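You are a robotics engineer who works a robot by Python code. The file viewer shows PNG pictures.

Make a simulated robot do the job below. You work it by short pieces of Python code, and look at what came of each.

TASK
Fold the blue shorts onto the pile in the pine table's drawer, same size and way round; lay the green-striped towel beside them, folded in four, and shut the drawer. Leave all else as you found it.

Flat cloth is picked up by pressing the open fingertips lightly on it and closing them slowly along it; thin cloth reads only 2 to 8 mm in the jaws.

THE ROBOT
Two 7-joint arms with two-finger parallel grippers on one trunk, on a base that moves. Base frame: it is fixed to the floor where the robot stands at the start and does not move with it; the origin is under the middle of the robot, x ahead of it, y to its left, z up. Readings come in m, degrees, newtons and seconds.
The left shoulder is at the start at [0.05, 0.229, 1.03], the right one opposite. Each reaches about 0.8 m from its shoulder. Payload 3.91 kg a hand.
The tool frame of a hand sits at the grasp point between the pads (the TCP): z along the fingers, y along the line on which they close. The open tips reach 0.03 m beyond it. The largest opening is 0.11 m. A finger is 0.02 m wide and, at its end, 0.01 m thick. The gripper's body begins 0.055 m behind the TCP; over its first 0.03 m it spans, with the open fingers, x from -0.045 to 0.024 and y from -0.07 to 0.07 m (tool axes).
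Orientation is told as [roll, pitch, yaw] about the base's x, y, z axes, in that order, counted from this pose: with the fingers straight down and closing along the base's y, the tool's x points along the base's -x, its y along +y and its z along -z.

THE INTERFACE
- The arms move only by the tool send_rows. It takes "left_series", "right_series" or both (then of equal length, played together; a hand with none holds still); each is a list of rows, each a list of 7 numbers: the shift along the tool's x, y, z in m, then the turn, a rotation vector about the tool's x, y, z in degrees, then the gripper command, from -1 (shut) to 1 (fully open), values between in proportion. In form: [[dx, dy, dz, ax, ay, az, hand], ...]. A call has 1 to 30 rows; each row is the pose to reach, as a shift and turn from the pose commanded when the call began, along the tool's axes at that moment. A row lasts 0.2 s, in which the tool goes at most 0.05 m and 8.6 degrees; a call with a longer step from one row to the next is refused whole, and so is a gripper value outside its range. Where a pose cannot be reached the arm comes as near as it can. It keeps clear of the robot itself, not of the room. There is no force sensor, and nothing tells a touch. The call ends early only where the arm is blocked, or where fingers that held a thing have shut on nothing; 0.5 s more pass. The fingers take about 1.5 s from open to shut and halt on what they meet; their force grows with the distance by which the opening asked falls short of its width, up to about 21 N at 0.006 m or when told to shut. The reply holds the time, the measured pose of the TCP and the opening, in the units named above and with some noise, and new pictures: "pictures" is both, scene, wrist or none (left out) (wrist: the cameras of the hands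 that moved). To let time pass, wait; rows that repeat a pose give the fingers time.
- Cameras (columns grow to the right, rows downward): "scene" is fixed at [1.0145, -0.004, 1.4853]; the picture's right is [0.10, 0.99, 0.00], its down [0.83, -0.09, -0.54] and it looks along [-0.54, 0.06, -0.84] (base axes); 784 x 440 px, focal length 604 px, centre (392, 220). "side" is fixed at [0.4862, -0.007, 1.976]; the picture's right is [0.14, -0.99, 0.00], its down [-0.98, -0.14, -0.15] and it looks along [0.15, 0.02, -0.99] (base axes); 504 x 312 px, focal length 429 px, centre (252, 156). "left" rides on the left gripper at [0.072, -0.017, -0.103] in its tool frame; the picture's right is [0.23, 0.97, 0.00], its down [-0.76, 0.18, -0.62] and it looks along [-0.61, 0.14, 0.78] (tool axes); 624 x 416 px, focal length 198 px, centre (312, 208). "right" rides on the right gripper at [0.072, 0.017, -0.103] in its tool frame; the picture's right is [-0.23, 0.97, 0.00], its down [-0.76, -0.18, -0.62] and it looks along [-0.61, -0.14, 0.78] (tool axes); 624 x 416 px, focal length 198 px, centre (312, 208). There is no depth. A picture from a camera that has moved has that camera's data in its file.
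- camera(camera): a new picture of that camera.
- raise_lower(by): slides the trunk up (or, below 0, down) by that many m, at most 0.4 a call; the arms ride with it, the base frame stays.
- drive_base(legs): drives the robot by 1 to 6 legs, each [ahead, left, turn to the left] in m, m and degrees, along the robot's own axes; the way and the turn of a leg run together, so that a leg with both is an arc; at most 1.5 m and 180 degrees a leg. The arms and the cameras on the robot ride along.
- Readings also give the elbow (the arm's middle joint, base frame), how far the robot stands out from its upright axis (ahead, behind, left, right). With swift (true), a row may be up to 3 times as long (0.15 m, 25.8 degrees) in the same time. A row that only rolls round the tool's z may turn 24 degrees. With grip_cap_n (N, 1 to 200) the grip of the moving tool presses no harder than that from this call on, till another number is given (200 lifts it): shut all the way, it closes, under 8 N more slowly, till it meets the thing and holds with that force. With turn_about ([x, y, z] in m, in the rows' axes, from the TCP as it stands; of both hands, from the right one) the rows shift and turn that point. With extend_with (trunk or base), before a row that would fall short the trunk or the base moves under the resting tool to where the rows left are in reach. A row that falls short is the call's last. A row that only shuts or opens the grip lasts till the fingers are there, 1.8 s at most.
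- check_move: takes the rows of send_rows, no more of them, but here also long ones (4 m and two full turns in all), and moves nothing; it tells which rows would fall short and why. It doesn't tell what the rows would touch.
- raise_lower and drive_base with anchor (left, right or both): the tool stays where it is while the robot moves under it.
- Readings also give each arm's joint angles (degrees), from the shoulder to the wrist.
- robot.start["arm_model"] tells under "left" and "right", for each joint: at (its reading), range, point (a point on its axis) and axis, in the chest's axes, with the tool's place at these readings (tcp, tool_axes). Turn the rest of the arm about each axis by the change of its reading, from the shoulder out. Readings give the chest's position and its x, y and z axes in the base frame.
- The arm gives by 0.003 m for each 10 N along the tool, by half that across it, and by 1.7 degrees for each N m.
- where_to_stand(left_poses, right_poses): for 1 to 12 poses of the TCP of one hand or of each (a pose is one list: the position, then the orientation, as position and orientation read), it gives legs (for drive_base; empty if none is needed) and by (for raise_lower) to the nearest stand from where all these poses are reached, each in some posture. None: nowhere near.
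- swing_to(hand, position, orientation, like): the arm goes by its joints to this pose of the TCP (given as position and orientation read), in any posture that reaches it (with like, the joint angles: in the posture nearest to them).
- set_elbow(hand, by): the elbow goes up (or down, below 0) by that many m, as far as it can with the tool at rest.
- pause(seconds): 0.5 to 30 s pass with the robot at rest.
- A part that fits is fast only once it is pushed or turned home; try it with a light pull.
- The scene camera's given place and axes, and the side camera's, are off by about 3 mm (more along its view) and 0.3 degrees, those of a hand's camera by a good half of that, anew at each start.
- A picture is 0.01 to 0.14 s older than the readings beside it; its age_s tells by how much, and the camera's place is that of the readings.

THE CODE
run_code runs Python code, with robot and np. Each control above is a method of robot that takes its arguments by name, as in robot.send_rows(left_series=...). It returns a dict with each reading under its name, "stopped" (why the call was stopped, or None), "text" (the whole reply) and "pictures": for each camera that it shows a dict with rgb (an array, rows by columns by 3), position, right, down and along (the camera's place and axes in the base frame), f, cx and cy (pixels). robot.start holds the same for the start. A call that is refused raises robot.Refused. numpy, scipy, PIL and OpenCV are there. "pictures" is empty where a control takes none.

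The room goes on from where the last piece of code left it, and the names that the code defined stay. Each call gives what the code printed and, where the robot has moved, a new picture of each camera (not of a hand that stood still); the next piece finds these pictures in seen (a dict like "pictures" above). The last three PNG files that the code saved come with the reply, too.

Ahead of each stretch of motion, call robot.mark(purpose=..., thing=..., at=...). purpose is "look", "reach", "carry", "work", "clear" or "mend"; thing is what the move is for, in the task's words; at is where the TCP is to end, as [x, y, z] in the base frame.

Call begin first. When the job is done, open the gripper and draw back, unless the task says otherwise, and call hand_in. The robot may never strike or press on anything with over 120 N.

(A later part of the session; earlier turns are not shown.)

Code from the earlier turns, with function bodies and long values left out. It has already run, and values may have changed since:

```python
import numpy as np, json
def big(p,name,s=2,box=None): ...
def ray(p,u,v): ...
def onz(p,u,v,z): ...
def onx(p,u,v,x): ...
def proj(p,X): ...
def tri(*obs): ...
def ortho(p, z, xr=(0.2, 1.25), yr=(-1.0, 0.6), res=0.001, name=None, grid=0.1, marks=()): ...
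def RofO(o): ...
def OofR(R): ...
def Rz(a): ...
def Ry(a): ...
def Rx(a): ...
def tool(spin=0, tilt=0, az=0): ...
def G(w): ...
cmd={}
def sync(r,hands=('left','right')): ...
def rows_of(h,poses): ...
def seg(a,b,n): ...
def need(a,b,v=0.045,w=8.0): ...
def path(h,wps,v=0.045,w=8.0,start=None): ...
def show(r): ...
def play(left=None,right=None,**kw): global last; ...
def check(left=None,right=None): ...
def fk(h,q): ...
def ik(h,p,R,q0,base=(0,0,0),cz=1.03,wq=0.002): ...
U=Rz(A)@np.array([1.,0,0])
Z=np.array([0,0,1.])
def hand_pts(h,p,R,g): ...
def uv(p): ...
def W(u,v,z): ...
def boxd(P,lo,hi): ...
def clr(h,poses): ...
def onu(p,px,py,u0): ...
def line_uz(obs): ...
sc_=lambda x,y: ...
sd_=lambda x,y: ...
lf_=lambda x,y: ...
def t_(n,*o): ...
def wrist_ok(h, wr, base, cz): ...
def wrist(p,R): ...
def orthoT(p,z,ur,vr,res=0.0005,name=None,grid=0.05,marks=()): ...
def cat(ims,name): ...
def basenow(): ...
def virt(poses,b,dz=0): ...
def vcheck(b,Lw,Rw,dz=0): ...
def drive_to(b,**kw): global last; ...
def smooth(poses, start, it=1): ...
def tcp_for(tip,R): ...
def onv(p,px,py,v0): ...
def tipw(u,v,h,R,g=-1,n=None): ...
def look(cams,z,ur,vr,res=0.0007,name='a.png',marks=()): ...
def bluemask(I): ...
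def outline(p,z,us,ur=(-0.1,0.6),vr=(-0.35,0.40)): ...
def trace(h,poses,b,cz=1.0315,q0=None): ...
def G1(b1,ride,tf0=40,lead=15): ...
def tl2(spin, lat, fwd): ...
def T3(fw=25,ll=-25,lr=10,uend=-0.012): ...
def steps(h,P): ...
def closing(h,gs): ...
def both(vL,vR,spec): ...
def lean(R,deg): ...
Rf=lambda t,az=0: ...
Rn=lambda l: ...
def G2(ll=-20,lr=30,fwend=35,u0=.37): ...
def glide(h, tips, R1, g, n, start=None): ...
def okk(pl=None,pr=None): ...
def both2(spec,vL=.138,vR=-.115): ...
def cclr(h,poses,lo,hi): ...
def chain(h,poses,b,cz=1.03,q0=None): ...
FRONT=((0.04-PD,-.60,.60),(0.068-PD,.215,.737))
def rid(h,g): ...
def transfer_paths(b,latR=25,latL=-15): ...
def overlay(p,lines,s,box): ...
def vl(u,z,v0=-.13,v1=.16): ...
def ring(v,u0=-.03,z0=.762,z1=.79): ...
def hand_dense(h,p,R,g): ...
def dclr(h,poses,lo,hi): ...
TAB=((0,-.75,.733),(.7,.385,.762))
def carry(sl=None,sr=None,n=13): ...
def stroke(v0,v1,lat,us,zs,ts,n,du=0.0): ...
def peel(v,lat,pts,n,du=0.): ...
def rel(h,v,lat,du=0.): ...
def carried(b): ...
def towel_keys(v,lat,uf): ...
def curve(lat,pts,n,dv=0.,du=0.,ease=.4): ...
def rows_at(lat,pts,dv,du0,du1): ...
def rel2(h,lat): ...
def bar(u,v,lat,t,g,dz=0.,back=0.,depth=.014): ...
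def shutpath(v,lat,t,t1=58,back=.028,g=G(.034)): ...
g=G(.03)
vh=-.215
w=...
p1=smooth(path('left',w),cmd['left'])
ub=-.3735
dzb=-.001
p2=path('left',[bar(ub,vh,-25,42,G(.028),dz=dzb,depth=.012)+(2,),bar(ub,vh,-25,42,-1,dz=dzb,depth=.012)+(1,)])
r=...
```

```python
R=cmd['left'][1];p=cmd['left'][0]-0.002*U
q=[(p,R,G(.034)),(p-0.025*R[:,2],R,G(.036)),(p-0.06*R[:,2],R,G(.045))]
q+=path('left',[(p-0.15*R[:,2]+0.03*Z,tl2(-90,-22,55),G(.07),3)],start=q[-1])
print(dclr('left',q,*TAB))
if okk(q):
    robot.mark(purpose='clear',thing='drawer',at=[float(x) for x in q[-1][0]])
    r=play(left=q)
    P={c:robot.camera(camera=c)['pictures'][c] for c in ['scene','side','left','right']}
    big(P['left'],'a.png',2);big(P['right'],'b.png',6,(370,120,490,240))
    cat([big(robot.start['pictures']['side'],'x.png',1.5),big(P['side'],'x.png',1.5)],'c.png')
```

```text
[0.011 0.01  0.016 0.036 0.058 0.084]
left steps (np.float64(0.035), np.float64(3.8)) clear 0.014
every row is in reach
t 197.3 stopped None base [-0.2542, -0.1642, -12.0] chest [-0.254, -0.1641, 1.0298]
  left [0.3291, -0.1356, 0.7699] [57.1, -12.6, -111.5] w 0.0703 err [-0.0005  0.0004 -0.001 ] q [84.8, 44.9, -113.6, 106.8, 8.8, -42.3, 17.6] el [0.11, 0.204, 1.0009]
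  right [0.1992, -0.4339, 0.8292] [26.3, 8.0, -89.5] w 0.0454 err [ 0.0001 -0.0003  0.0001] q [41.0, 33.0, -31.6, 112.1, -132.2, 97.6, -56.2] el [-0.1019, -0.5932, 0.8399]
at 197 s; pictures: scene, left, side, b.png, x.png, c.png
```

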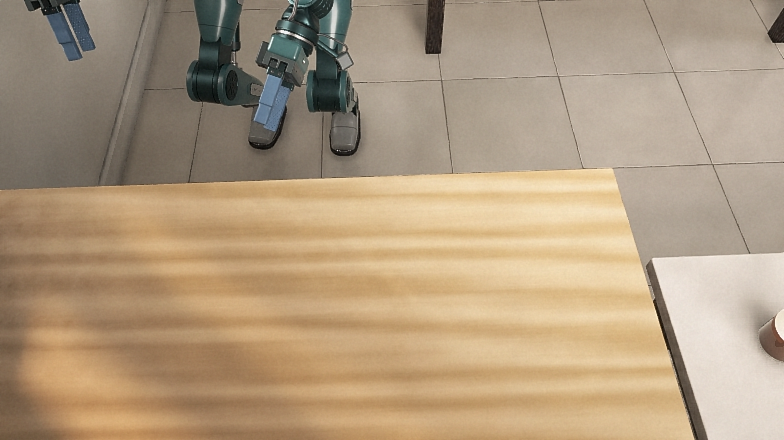

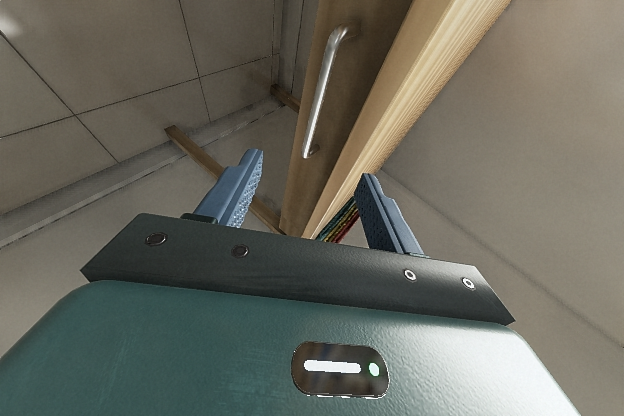

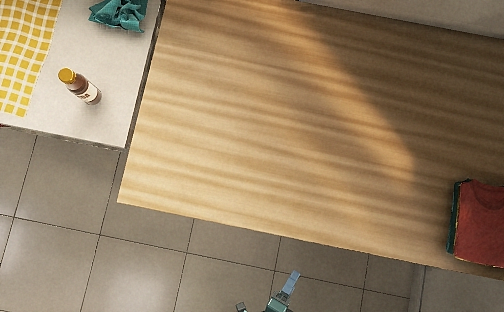

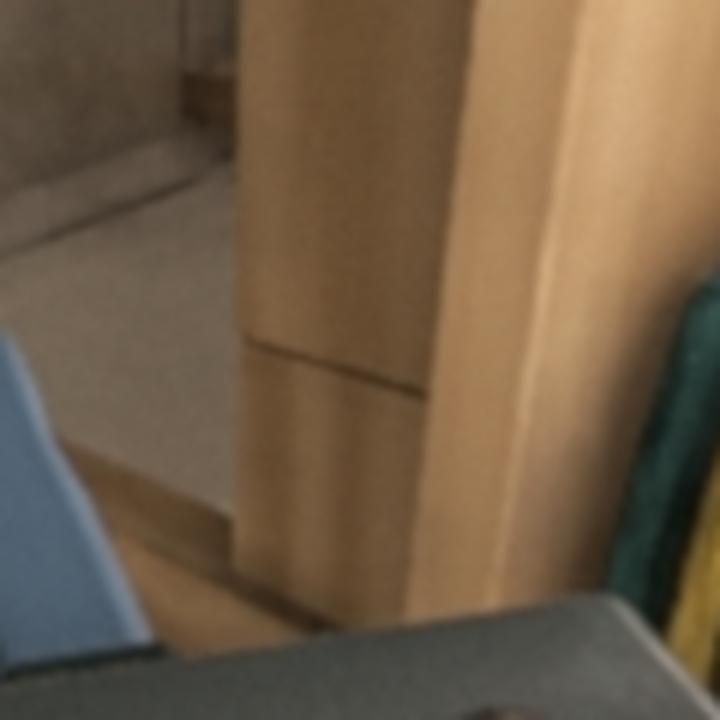

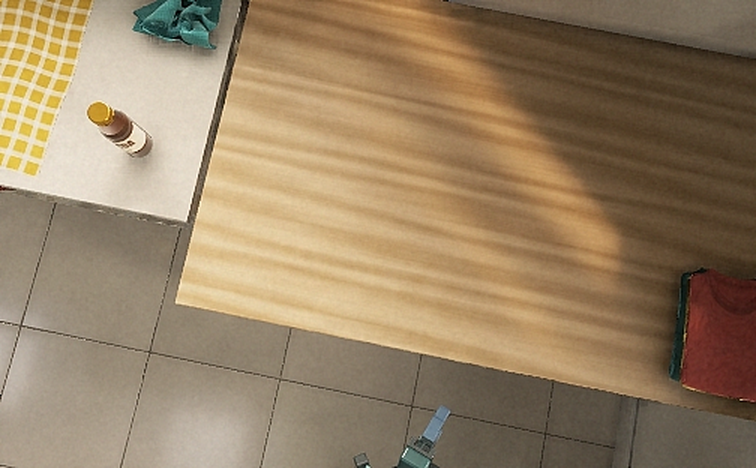

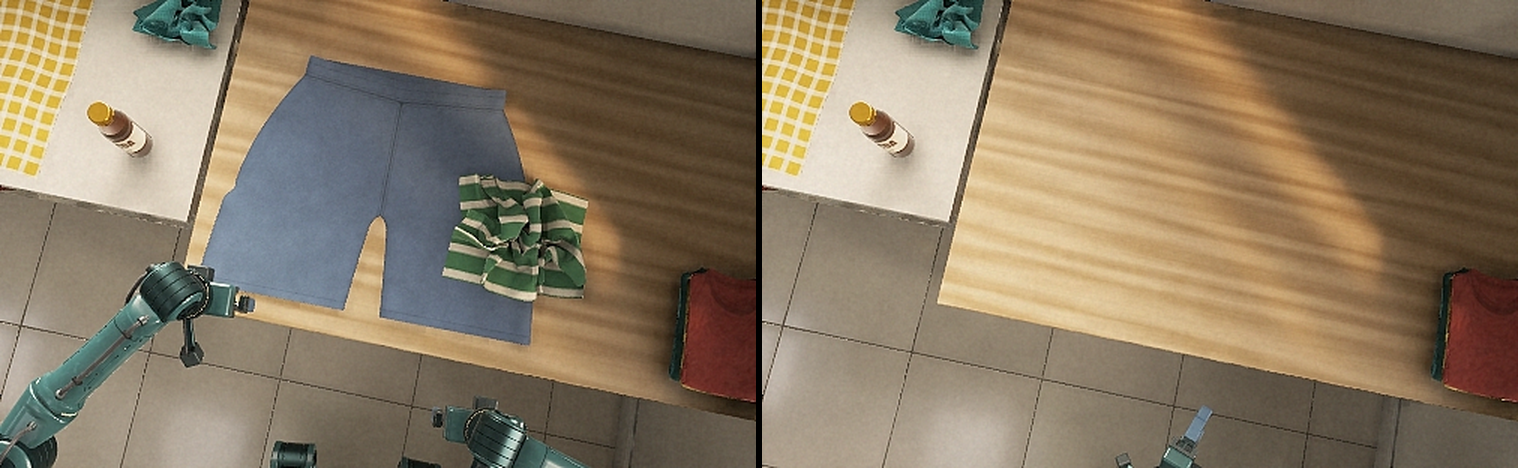

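Request:
hand_in()

```text
Handed in.
```

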